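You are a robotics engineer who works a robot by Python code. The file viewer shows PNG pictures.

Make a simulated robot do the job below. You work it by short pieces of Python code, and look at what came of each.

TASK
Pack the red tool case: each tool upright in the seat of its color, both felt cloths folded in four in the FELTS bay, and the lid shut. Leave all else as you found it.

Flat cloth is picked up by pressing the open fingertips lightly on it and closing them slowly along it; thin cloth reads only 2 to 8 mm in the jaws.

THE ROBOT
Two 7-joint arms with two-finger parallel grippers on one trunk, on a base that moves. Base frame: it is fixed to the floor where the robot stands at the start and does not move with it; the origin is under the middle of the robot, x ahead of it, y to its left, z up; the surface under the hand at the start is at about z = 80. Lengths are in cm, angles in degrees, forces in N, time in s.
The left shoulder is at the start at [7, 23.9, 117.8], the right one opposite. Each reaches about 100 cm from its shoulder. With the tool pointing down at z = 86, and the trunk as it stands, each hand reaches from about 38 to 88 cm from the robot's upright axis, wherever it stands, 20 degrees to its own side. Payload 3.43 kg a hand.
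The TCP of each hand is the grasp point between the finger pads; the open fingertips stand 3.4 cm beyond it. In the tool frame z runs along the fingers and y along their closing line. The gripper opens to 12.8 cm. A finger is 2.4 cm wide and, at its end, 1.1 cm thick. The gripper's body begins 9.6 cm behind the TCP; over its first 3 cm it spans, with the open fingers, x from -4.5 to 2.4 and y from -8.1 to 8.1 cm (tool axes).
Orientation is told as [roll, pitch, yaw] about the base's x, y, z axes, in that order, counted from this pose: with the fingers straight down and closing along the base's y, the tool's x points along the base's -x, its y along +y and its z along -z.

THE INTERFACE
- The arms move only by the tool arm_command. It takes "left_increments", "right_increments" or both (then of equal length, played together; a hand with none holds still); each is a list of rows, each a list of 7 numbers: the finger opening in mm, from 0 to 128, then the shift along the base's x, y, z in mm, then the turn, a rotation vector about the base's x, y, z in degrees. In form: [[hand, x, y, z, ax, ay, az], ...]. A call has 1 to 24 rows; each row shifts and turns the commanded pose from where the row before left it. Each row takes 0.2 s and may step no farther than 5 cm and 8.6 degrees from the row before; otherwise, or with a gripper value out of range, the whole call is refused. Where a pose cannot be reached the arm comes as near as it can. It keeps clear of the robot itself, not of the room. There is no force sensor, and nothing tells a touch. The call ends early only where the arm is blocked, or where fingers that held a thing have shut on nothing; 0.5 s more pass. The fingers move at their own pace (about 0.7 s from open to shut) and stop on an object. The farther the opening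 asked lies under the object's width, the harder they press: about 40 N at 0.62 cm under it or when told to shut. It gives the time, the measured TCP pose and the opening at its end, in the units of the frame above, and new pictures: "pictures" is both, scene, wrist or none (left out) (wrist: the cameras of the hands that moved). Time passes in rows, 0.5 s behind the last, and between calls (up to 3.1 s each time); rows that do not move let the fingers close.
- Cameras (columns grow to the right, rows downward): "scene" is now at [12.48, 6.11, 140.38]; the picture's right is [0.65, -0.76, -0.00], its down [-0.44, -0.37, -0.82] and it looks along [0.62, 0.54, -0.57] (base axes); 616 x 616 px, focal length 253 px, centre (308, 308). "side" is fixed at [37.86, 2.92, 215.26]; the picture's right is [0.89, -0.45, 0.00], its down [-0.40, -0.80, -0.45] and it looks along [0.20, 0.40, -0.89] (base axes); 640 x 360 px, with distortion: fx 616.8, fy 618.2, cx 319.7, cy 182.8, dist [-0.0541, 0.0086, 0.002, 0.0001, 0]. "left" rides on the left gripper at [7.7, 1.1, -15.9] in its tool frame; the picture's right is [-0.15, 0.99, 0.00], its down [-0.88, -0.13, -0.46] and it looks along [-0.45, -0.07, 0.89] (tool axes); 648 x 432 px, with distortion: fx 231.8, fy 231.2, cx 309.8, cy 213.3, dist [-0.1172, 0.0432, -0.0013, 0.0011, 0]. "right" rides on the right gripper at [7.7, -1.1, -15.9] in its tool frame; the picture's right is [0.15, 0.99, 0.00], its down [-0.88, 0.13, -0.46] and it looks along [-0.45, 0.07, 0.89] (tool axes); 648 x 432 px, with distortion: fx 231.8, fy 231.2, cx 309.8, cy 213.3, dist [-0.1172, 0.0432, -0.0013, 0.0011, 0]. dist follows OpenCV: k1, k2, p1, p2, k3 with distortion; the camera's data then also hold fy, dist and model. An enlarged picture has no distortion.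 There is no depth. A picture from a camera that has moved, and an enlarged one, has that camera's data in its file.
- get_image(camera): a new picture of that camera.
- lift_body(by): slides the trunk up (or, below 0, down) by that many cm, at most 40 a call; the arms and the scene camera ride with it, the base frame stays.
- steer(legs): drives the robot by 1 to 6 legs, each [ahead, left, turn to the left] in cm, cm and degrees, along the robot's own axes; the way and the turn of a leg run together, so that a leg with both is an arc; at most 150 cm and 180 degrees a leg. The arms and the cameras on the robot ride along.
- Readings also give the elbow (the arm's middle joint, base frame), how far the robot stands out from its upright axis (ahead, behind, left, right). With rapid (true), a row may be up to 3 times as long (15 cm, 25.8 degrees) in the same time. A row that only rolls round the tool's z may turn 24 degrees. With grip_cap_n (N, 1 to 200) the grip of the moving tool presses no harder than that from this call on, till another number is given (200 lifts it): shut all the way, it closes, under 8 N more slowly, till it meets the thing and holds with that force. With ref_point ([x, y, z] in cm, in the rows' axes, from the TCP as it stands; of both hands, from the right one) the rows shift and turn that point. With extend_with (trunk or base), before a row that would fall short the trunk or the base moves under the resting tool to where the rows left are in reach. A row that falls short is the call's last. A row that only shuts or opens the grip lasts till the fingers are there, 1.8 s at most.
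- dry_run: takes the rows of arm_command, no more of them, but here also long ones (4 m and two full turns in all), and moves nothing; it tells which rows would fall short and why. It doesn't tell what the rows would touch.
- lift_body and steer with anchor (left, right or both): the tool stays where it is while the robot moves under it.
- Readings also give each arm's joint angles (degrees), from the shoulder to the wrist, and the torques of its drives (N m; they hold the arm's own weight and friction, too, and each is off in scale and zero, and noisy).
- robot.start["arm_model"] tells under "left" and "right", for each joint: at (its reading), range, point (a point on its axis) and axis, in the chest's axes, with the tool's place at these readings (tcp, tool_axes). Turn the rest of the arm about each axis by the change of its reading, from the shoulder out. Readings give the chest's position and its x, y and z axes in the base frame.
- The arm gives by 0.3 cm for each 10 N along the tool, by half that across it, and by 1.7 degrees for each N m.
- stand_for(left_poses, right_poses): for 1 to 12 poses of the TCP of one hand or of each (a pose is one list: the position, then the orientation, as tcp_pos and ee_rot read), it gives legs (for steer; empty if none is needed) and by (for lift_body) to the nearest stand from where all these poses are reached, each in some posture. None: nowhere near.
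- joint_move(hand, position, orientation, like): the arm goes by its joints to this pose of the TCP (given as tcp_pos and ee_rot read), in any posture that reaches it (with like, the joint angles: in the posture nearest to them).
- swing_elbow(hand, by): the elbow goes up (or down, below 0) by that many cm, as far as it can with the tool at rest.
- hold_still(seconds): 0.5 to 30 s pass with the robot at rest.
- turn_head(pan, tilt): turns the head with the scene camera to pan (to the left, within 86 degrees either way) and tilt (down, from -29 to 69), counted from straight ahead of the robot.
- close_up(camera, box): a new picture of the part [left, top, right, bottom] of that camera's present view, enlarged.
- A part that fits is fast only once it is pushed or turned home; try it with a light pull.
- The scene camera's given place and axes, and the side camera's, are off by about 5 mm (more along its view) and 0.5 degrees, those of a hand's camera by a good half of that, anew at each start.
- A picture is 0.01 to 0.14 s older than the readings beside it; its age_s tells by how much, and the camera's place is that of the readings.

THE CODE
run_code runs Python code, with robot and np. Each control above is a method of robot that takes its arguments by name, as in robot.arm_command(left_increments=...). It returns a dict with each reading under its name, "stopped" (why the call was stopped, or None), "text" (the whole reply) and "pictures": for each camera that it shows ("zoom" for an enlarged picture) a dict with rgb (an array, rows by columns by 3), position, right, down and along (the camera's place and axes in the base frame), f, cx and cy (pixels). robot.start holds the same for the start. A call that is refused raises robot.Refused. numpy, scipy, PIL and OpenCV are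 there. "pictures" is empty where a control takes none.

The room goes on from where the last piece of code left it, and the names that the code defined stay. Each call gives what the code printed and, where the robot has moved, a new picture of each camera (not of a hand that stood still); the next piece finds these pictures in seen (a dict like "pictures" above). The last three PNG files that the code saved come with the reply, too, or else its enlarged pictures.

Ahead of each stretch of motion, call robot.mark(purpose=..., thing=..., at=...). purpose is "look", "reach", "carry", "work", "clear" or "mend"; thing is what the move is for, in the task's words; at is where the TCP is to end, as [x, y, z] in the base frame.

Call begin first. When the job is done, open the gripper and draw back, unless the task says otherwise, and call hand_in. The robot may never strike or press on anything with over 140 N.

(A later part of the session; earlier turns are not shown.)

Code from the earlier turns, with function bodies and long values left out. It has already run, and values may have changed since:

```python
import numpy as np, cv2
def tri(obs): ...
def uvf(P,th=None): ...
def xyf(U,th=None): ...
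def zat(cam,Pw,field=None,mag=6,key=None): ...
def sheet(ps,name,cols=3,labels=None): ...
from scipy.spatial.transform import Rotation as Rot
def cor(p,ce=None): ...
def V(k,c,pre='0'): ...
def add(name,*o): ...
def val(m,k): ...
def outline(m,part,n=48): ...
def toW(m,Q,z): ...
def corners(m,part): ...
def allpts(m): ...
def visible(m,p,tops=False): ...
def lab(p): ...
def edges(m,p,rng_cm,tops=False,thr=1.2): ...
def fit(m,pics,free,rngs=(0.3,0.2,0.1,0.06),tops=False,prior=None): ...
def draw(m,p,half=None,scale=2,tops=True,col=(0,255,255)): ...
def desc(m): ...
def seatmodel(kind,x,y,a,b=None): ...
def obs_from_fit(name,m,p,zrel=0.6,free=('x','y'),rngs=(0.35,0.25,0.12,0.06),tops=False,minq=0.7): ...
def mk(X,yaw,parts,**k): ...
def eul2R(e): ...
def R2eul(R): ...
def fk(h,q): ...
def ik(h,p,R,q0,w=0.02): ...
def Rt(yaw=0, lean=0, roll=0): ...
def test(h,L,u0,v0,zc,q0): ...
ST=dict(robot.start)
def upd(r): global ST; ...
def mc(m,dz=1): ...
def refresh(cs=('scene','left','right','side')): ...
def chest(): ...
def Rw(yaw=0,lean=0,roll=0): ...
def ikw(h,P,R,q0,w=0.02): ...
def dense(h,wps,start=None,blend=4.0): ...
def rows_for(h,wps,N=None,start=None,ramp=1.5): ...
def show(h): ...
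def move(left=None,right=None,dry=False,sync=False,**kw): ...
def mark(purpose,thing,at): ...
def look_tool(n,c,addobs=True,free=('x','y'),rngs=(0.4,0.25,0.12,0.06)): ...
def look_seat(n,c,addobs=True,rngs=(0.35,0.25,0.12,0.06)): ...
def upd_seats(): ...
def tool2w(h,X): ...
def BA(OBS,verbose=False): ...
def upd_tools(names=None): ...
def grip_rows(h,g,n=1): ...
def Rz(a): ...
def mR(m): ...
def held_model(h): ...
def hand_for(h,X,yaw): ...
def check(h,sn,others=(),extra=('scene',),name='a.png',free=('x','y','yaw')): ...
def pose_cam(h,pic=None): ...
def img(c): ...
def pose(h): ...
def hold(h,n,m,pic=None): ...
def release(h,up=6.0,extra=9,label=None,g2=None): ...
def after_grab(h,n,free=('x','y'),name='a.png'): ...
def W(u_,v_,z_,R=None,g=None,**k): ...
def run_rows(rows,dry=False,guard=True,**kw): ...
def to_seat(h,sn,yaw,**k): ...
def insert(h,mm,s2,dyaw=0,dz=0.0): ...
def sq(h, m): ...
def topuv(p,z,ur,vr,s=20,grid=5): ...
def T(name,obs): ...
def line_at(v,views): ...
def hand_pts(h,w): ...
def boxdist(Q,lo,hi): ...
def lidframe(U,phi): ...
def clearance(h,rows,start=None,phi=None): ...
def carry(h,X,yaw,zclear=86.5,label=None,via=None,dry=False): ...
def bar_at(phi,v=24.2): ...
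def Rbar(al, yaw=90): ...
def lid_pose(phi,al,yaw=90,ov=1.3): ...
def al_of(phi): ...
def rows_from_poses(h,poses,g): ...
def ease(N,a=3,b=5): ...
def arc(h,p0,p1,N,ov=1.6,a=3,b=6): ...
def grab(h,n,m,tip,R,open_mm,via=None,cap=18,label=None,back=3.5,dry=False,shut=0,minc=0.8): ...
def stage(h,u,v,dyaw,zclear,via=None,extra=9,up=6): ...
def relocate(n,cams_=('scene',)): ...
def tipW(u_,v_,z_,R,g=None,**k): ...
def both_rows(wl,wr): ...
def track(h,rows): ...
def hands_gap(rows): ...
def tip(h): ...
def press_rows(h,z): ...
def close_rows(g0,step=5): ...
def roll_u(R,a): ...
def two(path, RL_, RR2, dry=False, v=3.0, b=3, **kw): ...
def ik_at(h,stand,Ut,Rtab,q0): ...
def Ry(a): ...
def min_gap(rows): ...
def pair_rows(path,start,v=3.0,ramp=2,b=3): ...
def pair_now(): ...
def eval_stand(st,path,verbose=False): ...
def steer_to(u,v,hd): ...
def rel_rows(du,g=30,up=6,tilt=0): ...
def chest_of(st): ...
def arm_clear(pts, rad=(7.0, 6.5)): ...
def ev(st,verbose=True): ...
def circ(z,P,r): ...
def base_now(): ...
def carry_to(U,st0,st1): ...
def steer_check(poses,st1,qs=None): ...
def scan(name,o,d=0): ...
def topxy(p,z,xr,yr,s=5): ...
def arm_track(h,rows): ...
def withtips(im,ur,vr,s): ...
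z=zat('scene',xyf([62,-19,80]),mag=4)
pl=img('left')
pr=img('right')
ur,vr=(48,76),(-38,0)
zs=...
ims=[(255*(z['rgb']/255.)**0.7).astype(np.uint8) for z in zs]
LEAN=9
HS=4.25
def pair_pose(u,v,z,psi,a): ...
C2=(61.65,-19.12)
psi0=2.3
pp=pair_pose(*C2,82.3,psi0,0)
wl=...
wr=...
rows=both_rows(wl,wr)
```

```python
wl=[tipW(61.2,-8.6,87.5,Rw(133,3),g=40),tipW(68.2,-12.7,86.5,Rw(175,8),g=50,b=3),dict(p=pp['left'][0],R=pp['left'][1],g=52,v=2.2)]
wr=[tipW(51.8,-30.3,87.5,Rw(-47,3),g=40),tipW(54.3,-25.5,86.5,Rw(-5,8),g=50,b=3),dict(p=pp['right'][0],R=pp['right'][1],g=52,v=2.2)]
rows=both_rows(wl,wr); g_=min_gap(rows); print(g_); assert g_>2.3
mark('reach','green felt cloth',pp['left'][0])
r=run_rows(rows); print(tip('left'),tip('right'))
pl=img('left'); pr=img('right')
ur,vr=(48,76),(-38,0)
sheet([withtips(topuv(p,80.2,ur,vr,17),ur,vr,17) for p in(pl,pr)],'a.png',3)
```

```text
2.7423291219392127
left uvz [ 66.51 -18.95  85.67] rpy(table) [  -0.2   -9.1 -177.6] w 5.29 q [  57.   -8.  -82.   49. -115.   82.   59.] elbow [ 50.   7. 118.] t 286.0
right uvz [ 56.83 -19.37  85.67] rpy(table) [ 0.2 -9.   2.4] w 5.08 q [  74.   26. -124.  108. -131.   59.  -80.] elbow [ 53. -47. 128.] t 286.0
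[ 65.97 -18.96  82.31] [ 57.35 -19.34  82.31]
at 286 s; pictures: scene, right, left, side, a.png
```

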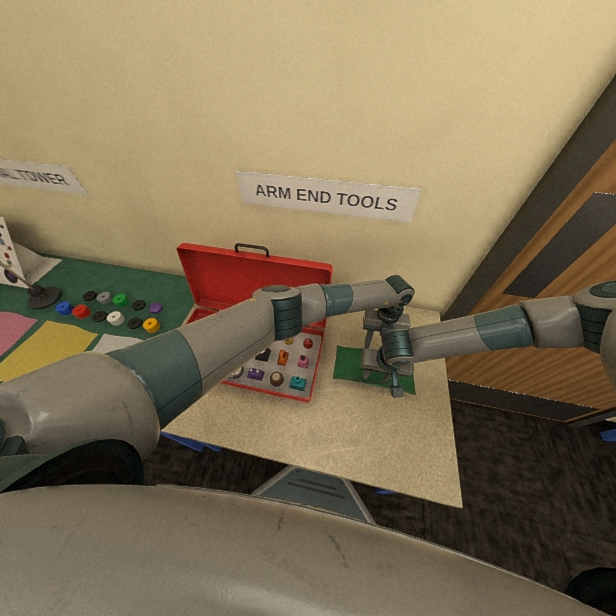

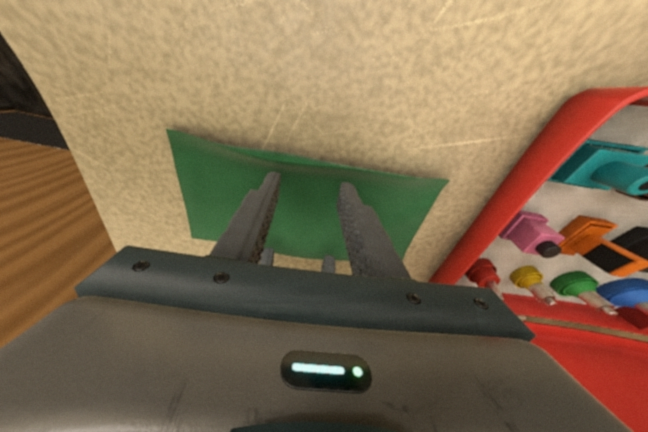

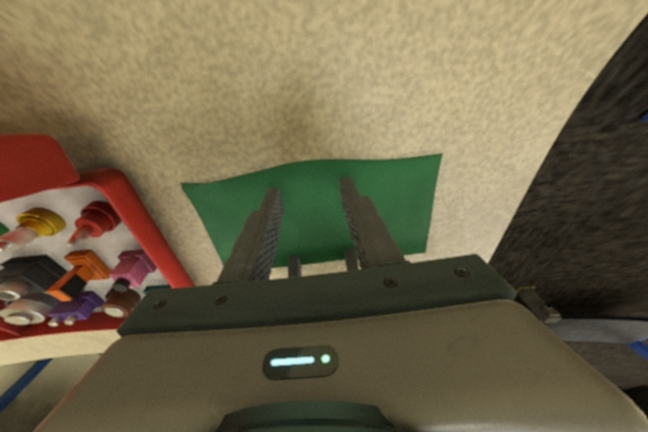

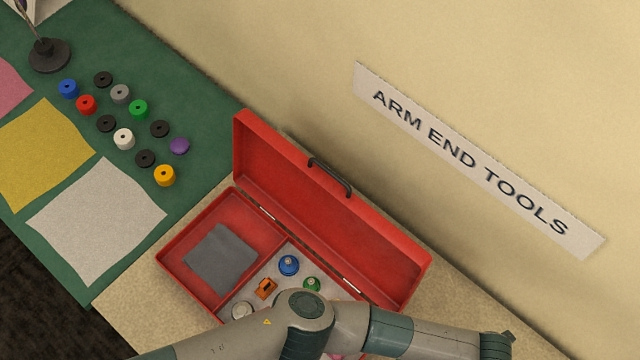

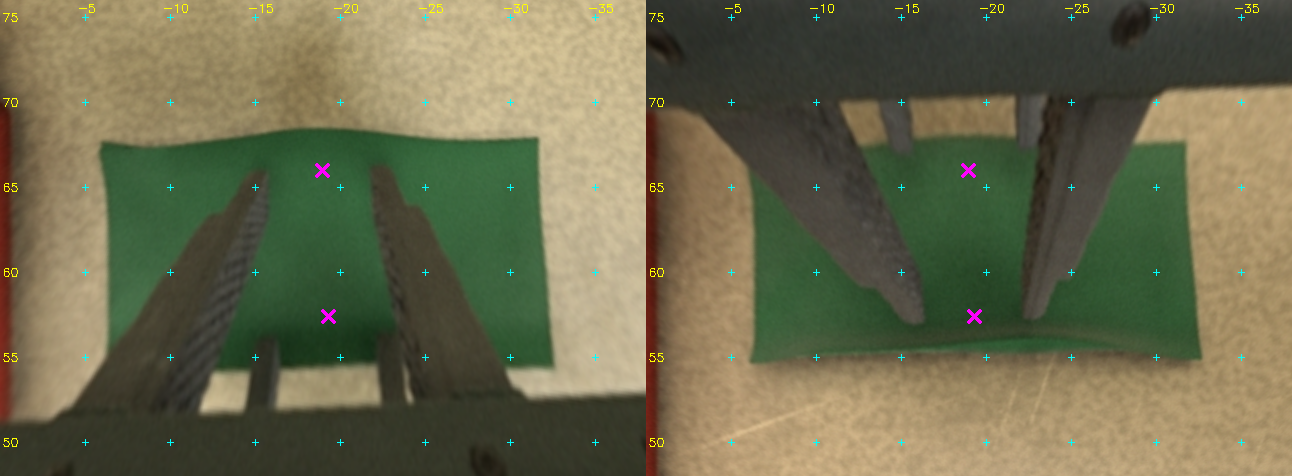

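```python
rows={h:press_rows(h,80.1)+close_rows(52) for h in('left','right')}
mark('reach','green felt cloth',pose('left')[0]+[0,0,-2.2])
r=run_rows(rows,grip_cap_n=40); print(tip('left'),tip('right'))
pl=img('left'); pr=img('right')
sheet([(255*(zat(h,xyf(tip(h)),mag=2)['rgb']/255.)**0.7).astype(np.uint8) for h in('left','right')],'a.png',2)
```

```text
left uvz [ 66.44 -19.02  83.67] rpy(table) [  -0.1   -9.2 -177.5] w 0.25 q [  56.  -10.  -83.   44. -115.   80.   57.] elbow [ 50.   6. 118.] t 295.5
right uvz [ 56.89 -19.24  83.73] rpy(table) [ 0.2 -9.   2.4] w 0.53 q [  72.   25. -125.  106. -132.   58.  -81.] elbow [ 53. -47. 127.] t 295.5
[ 65.9  -19.04  80.32] [ 57.42 -19.2   80.37]
at 296 s; pictures: scene, right, left, side, a.png
```

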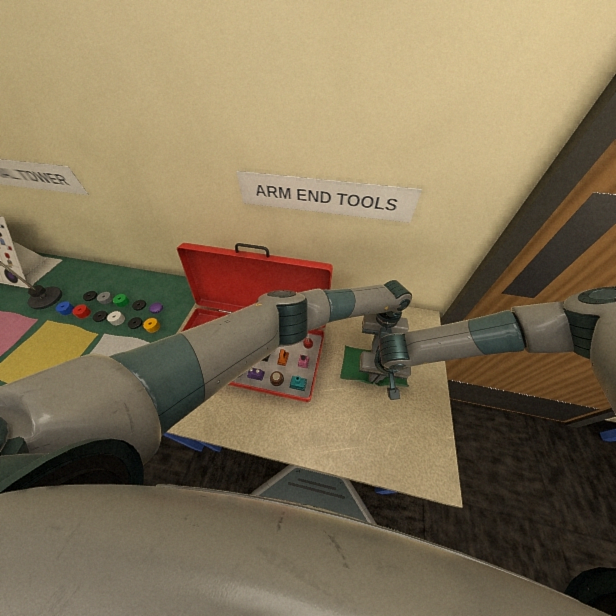

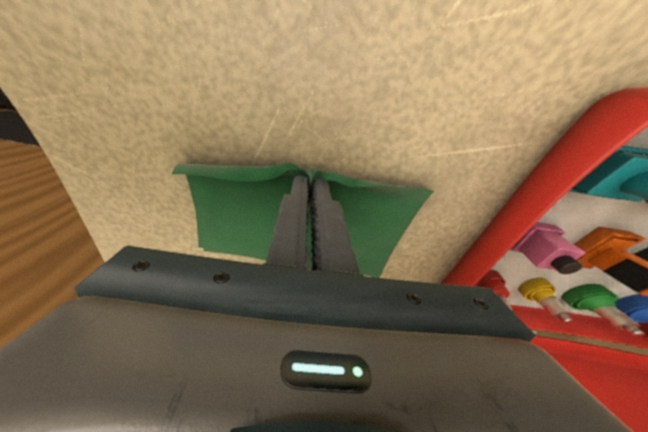

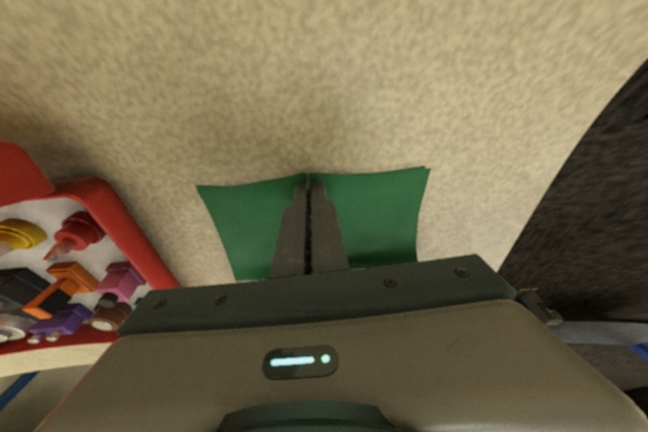

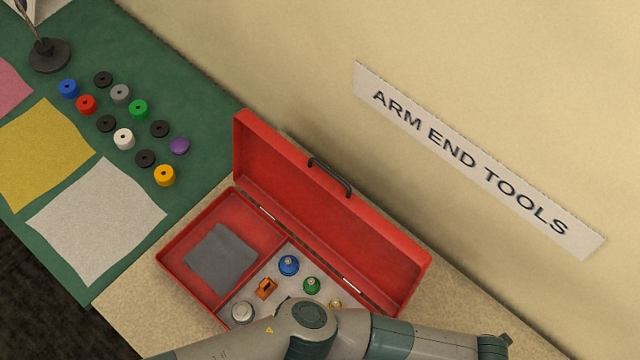

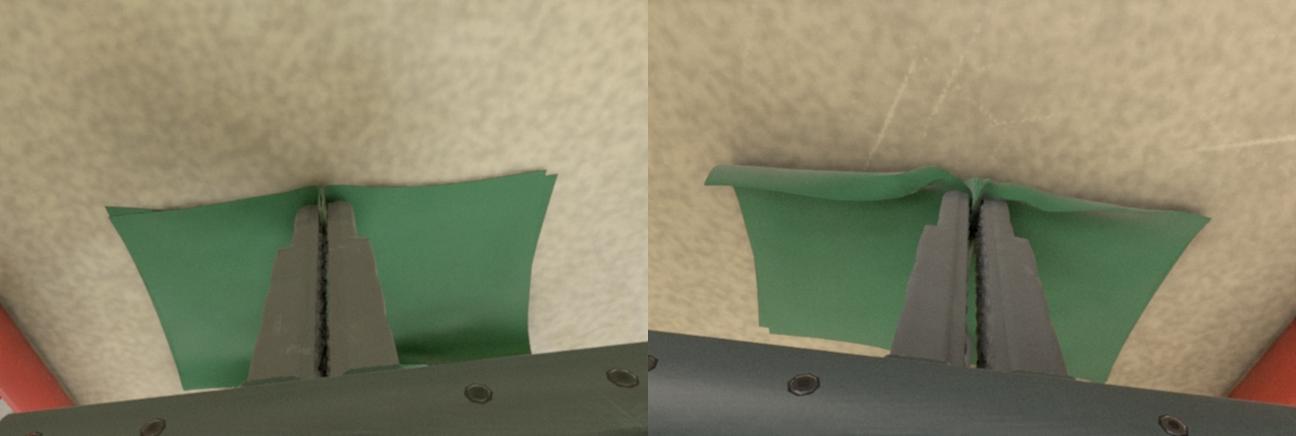

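```python
zl=zat('left',xyf(tip('left')+[1,0,0]),mag=7); zr=zat('right',xyf(tip('right')+[-1,0,0]),mag=7)
zl2=zat('left',xyf(tip('left')),mag=2); zr2=zat('right',xyf(tip('right')),mag=2)
ur,vr=(50,72),(-35,-3)
G_=lambda a:(255*(a/255.)**0.65).astype(np.uint8)
sheet([G_(zl['rgb']),G_(zr['rgb']),G_(withtips(topuv(zl2,80.2,ur,vr,20),ur,vr,20)),G_(withtips(topuv(zr2,80.2,ur,vr,20),ur,vr,20))],'a.png',2)
print(ST['left_gripper_width'],ST['right_gripper_width'])
```

```text
0.25 0.53
at 296 s; pictures: a.png
```

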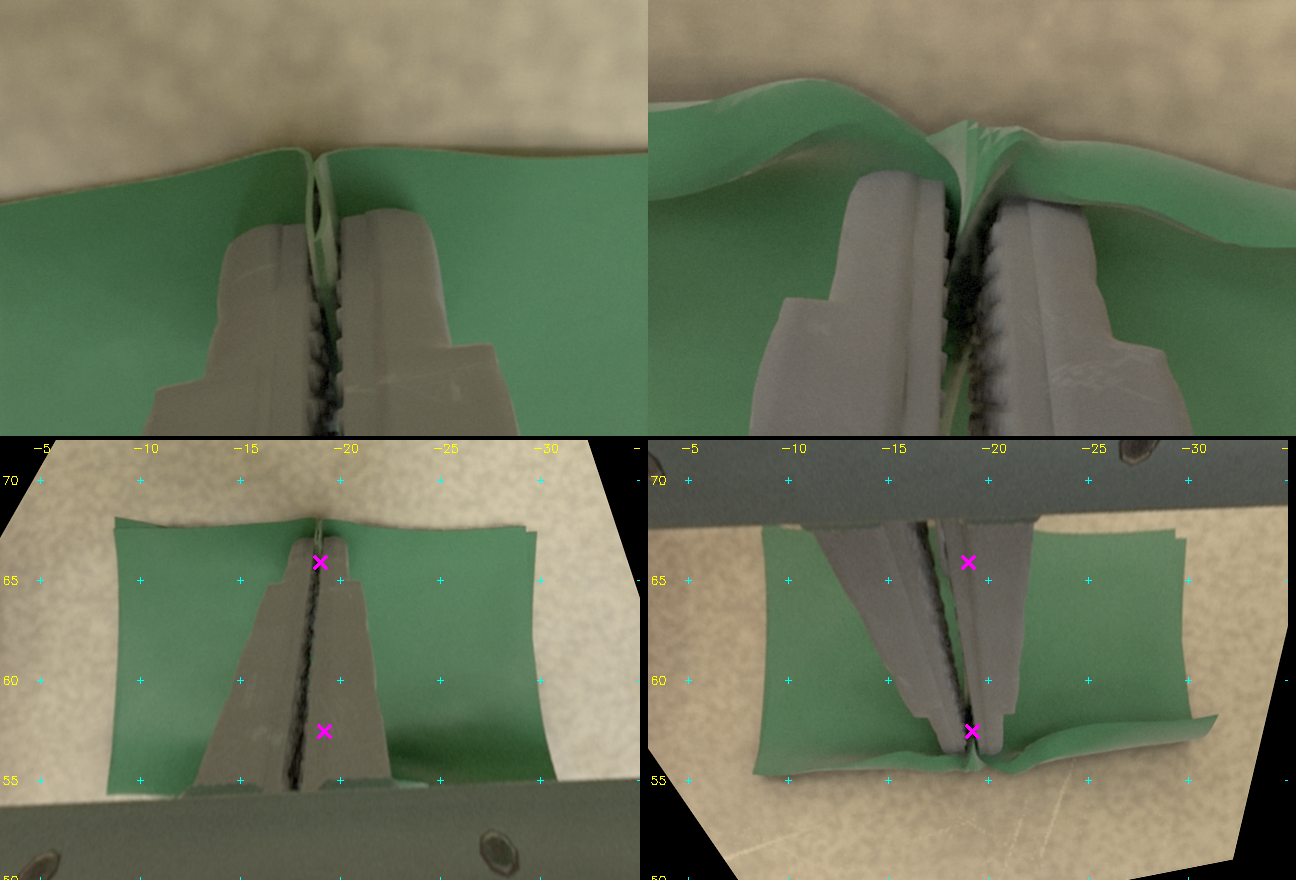

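```python
pn=pair_now(); print(pn)
rows=pair_rows([(pn[0]-0.3,pn[1],91,pn[3],0),(55.5,-21,99.6,8,0)],pn,v=2.4)
hands_gap(rows); clearance('left',rows['left']); run_rows(rows,dry=True)
ends={h:track(h,rows[h])[-1] for h in rows}; qs={}
for h in rows:
    q=np.array(ST[h+'_joint angles'],float)
    for p,R in track(h,rows[h]): q,e,pts=ikw(h,p,R,q)
    qs[h]=pts; print(h,q.round(0),'e%.1f'%e,pts[3].round(0), carry_to(uvf(ends[h][0]),base_now(),(11,13.5,40)), 'elbow after',carry_to(pts[3],base_now(),(11,13.5,40)))
steer_check(ends,(11,13.5,40),qs)
```

```text
[np.float64(61.65865861193592), np.float64(-19.122531566074915), np.float64(80.34602002940765), np.float64(1.0757565888311242), np.float64(0.13641479560874006)]
gap between hands [3.7 3.7 3.7 3.7 3.7 3.7 3.7 3.7 3.7 3.7 3.7 3.7]
min clearance: lid 10.1 (row 0) wall 12.2 lowest z 80.7
dry 12 rows: every row is in reach
left [  64.   -2.  -76.   81. -109.   99.   86.] e0.0 [ 53.  12. 123.] [ 59.31  36.97 102.96] elbow after [ 33.42  57.75 122.78]
right [  91.   34. -121.  135. -121.   70.  -79.] e0.0 [ 53. -53. 140.] [ 52.85  29.92 102.96] elbow after [ 73.97   7.17 139.87]
steer clearance [ 0.9  9.8 11.6 17.8]
at 296 s; pictures: scene, side
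```

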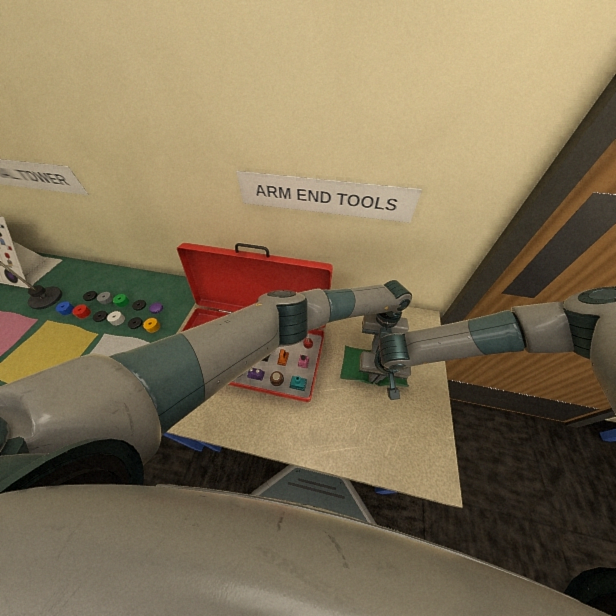

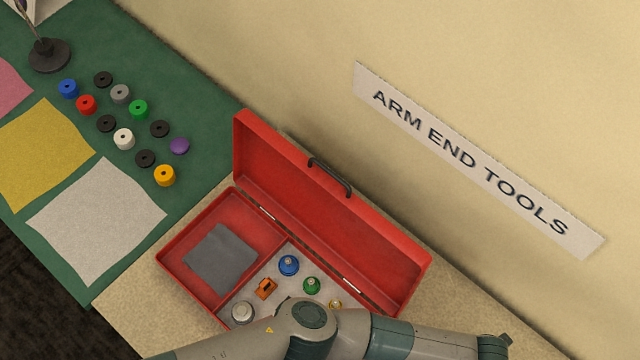

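```python
rows=pair_rows([(pn[0]-0.3,pn[1],91,pn[3],0),(53.5,-20.5,99.6,12,0)],pn,v=2.4)
ends={h:track(h,rows[h])[-1] for h in rows}; steer_check(ends,(11,13.5,40))
mark('carry','green felt cloth',ends['left'][0])
r=run_rows(rows); print(pair_now())
img('scene'); img('left'); img('right'); c=xyf([53.5,-20.5,93])
sheet([G_(zat('scene',c,mag=5)['rgb']),G_(zat('left',c,mag=2.5)['rgb']),G_(zat('right',c,mag=2.5)['rgb'])],'a.png',3)
```

```text
steer clearance [ 2.7 13.1]
left uvz [ 58.19 -19.47 102.78] rpy(table) [   0.    -8.9 -168. ] w 0.25 q [  63.    0.  -77.   88. -110.  100.   95.] elbow [ 53.  14. 122.] t 299.0
right uvz [ 48.83 -21.63 102.7 ] rpy(table) [-0.1 -9.  11.9] w 0.21 q [  91.   33. -122.  138. -124.   71.  -78.] elbow [ 53. -52. 140.] t 299.0
[np.float64(53.516128741654846), np.float64(-20.555161212847175), np.float64(99.38184966863363), np.float64(13.18209009678313), np.float64(-0.07935366765286885)]
at 299 s; pictures: scene, right, left, side, a.png
```

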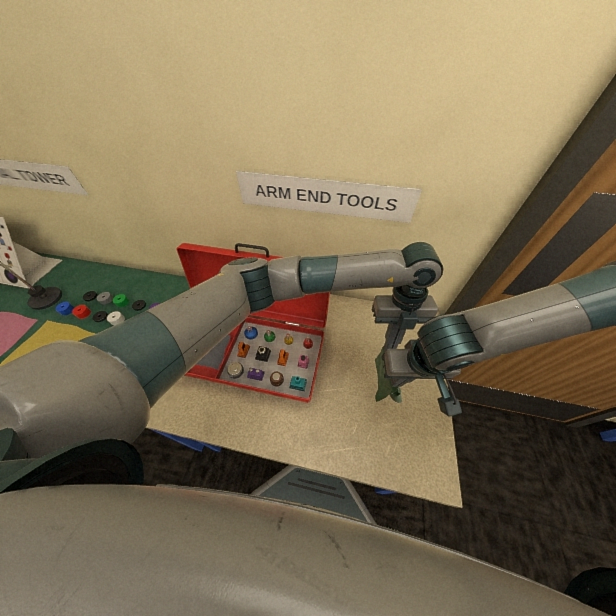

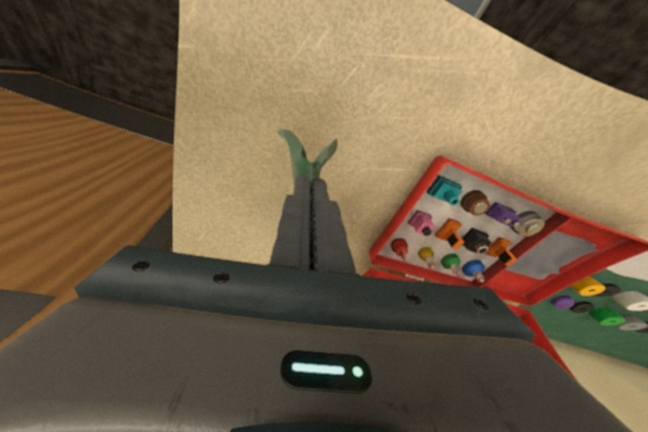

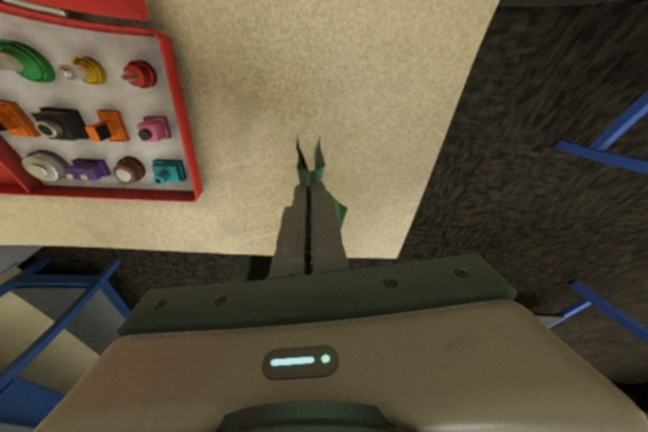

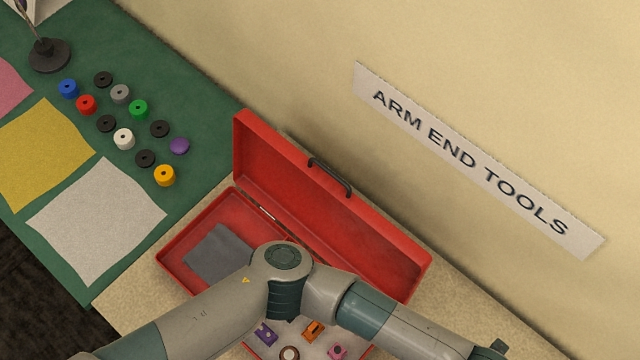

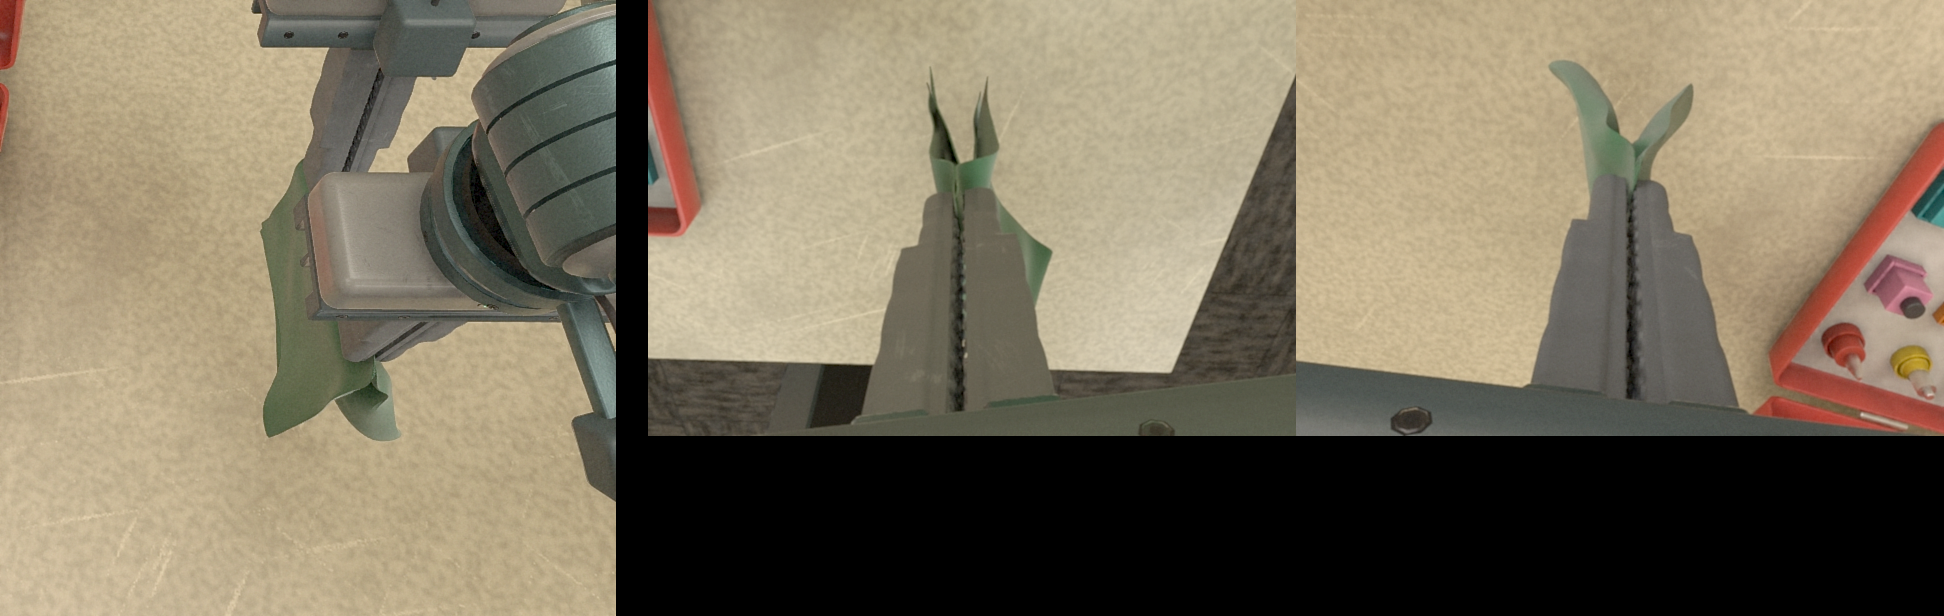

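```python
mark('carry','green felt cloth',xyf(carry_to(uvf(pose('left')[0]),base_now(),(11,13.5,40))))
r=steer_to(11,13.5,40); print(r['stopped']); show('left'); show('right'); pn=pair_now(); print(pn)
img('scene'); img('left'); img('right'); img('side'); c=xyf([pn[0],pn[1],93])
sheet([G_(zat('scene',c,mag=5)['rgb']),G_(zat('left',c,mag=2.5)['rgb']),G_(zat('right',c,mag=2.5)['rgb'])],'a.png',3)
```

```text
leg [10.33 19.27] 39.5
now [10.95 13.88] 39.7
None
left uvz [ 57.45  36.3  102.75] rpy(table) [   0.1   -9.  -128.8] w 0.25 q [  63.    0.  -77.   88. -110.  100.   95.] elbow [ 32.  59. 122.] t 302.0
right uvz [ 51.43  28.81 102.63] rpy(table) [-0.1 -8.9 51. ] w 0.21 q [  90.   33. -122.  138. -124.   71.  -78.] elbow [ 74.   8. 140.] t 302.0
[np.float64(54.4420412998361), np.float64(32.549571667234645), np.float64(99.33300623004543), np.float64(51.22820241793242), np.float64(-0.13875179771040103)]
at 302 s; pictures: scene, right, left, side, a.png
```

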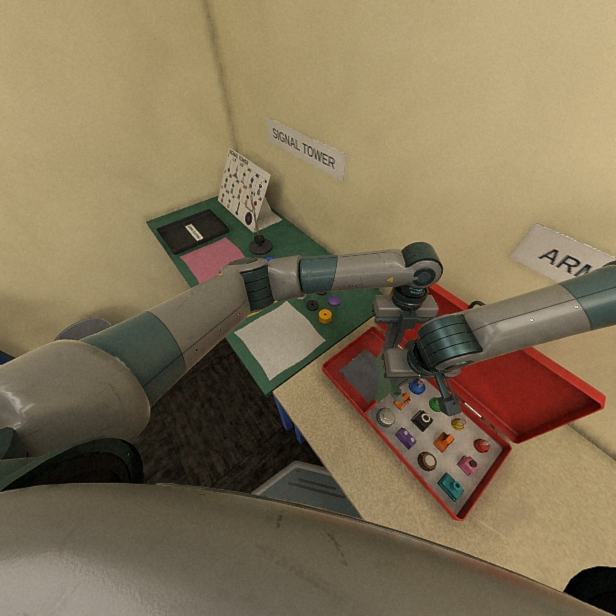

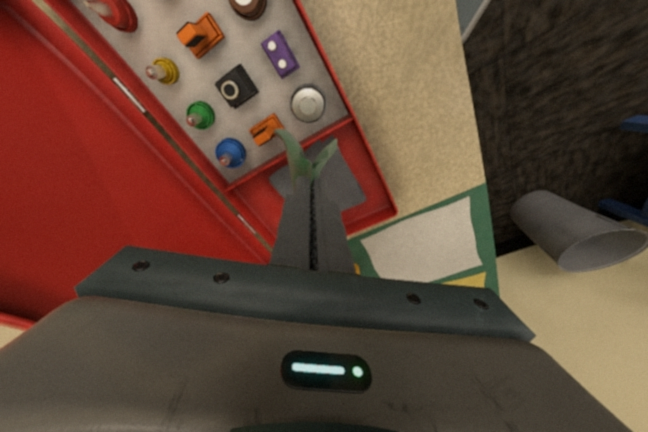

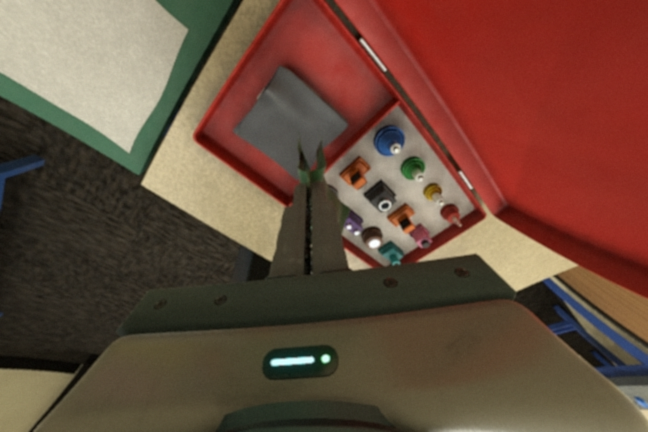

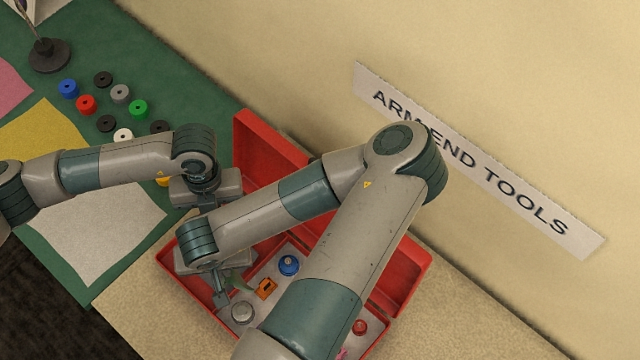

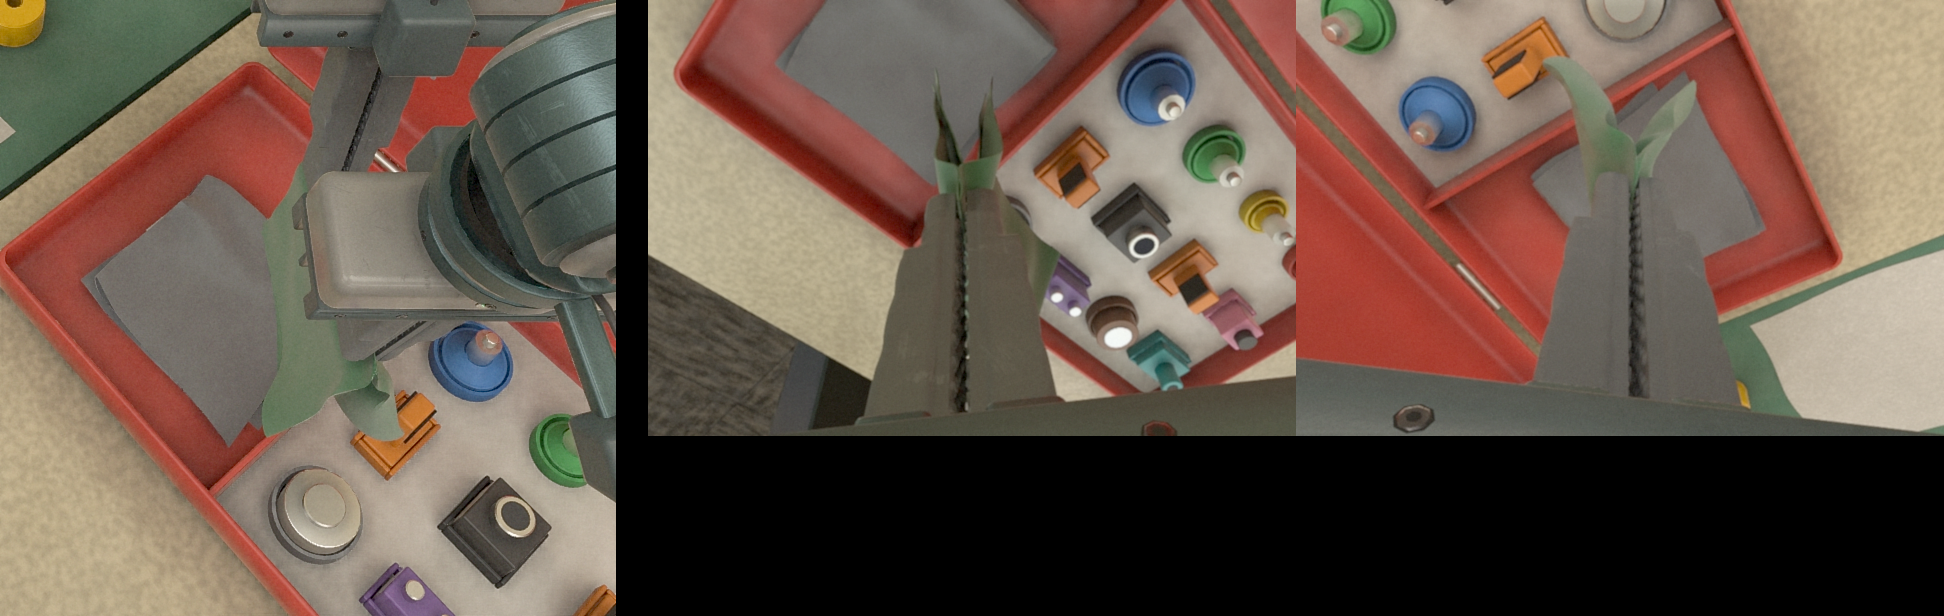

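```python
path=[(43,39.2,98.5,86,0),(40.5,39.2,92.3,90,0),(49.5,39.2,90.6,90,0),(55,39.2,86.5,90,3),(59.8,39.2,82.5,90,7)]
rows=pair_rows(path,pn,v=2.8,ramp=2)
print(min_gap(rows)); clearance('left',rows['left']); clearance('right',rows['right']); run_rows(rows,dry=True)
for h in rows: arm_track(h,rows[h])
```

```text
3.67810102568974
min clearance: lid 2.9 (row 18) wall 21.2 lowest z 82.1
min clearance: lid 2.9 (row 18) wall 21.2 lowest z 82.1
dry 19 rows: every row is in reach
left arm-lid [18. 20. 21. 23. 26. 28. 30. 30. 30. 30. 27. 24. 22. 19. 16. 13. 10.  7.
  7.] [  53.   -2.  -75.   57. -119.   86.  107.] e0.0
right arm-lid [18. 18. 18. 18. 18. 19. 19. 17. 15. 14. 15. 14. 13. 12. 10.  8.  5.  4.
  3.] [  86.   26. -140.  101. -109.   29. -145.] e0.0
at 302 s; pictures: scene, side
```

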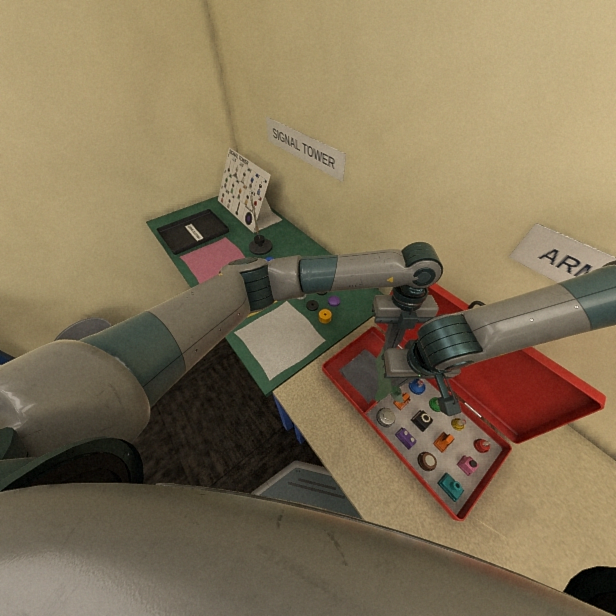

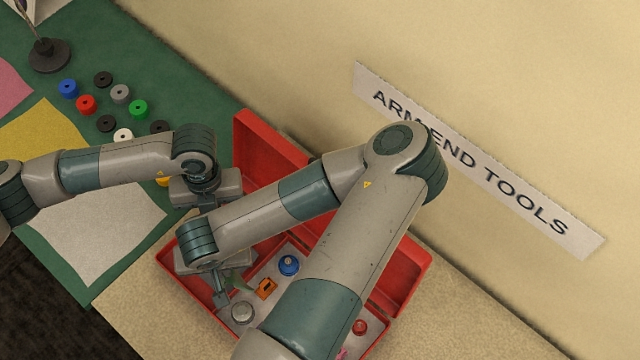

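```python
mark('carry','green felt cloth',track('left',rows['left'])[-1][0])
r=run_rows(rows); pn=pair_now(); print(pn)
img('scene'); img('left'); img('right'); img('side'); c=xyf([55,39,81.5])
sheet([G_(zat('scene',c,mag=5)['rgb']),G_(zat('side',c,mag=4)['rgb']),G_(zat('left',c,mag=2)['rgb']),G_(zat('right',c,mag=2)['rgb'])],'a.png',2)
```

```text
left uvz [60.24 43.97 85.82] rpy(table) [ -7.1  -8.9 -89. ] w 0.25 q [  54.   -1.  -79.   59. -116.   84.  109.] elbow [ 31.  56. 116.] t 307.0
right uvz [60.26 34.46 85.77] rpy(table) [ 7.  -8.9 88.7] w 0.21 q [  78.   32. -126.  101. -111.   40. -150.] elbow [ 73.   7. 131.] t 307.0
[np.float64(59.846066411138395), np.float64(39.21953840045309), np.float64(82.46170978282328), np.float64(90.24661380933716), np.float64(6.919199142416194)]
at 307 s; pictures: scene, right, left, side, a.png
```

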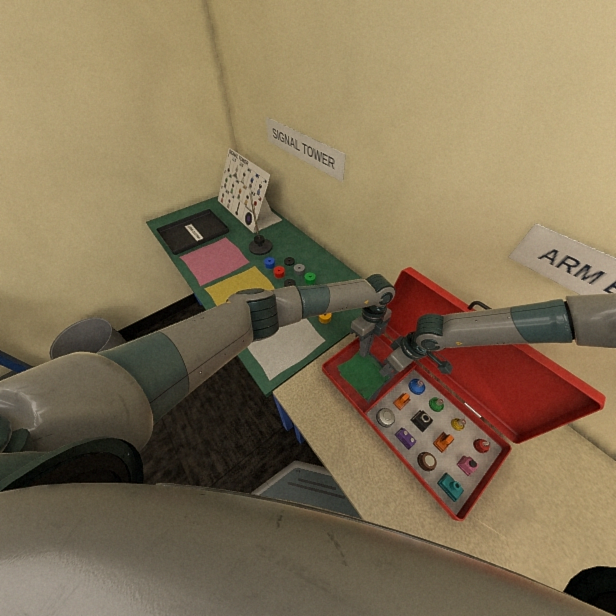

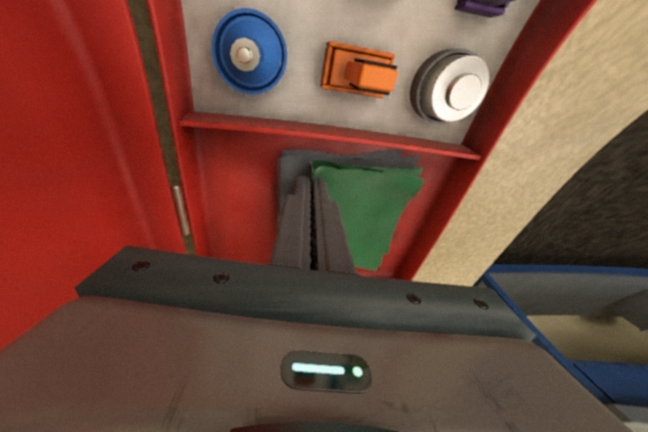

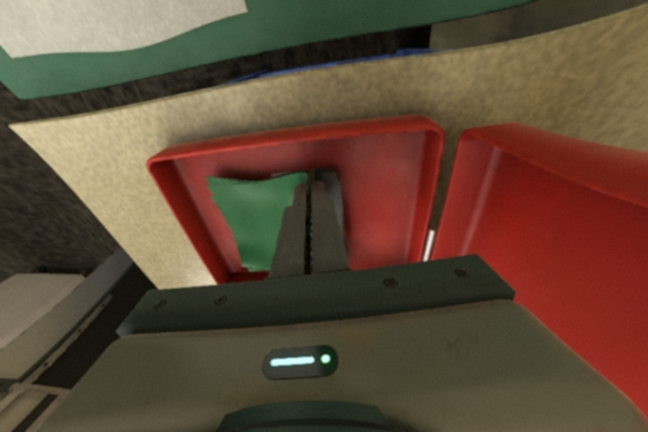

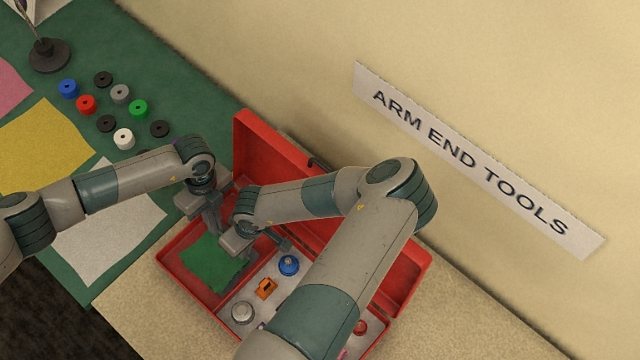

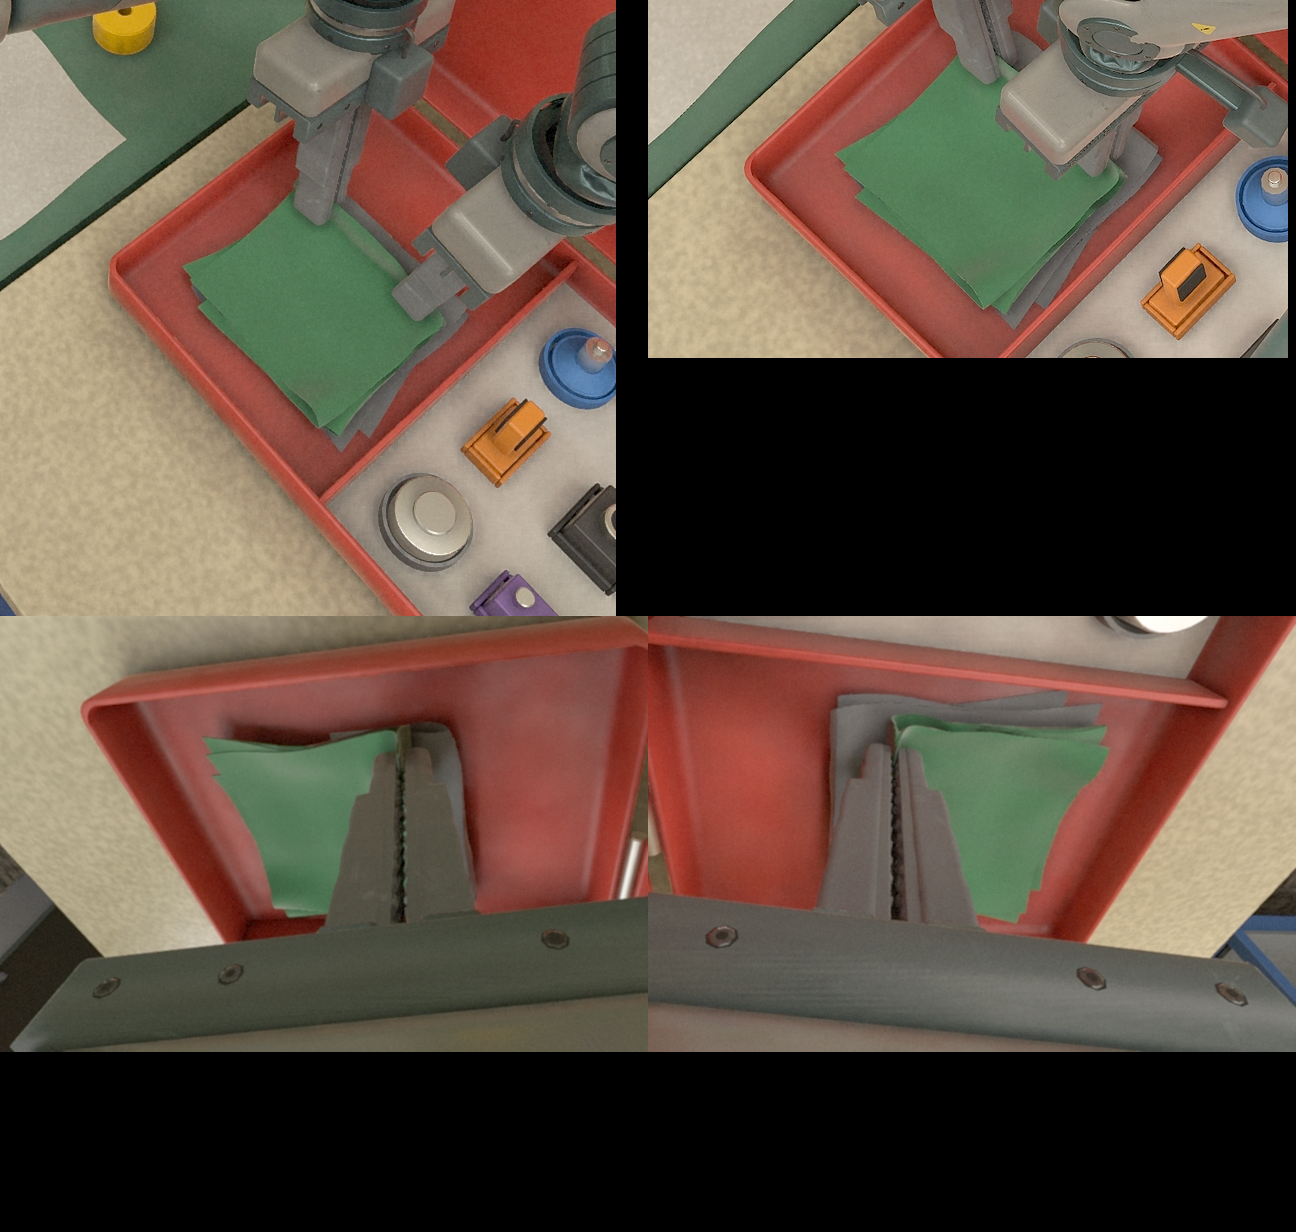

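```python
rows={h:rel_rows(1.7,g=28,up=7.5,tilt=-7) for h in('left','right')}
clearance('left',rows['left']); clearance('right',rows['right'])
mark('clear','green felt cloth',track('left',rows['left'])[-1][0])
r=run_rows(rows)
img('scene'); img('left'); img('right'); img('side'); c=xyf([55,39,81.5])
zs=[zat('scene',c,mag=6),zat('side',c,mag=5),zat('left',c,mag=2.5),zat('right',c,mag=2.5)]
sheet([G_(z['rgb']) for z in zs],'a.png',2)
```

```text
min clearance: lid 2.4 (row 2) wall 21.1 lowest z 82.3
min clearance: lid 2.4 (row 2) wall 21.1 lowest z 82.2
left uvz [61.96 44.02 93.3 ] rpy(table) [ -0.2  -9.  -90. ] w 2.75 q [  58.    3.  -76.   72. -116.   86.  115.] elbow [ 30.  60. 119.] t 309.1
right uvz [61.93 34.43 93.3 ] rpy(table) [ 0.1 -9.1 89.7] w 2.81 q [  85.   35. -125.  111. -117.   50. -143.] elbow [ 74.   6. 136.] t 309.1
at 309 s; pictures: scene, right, left, side, a.png
```

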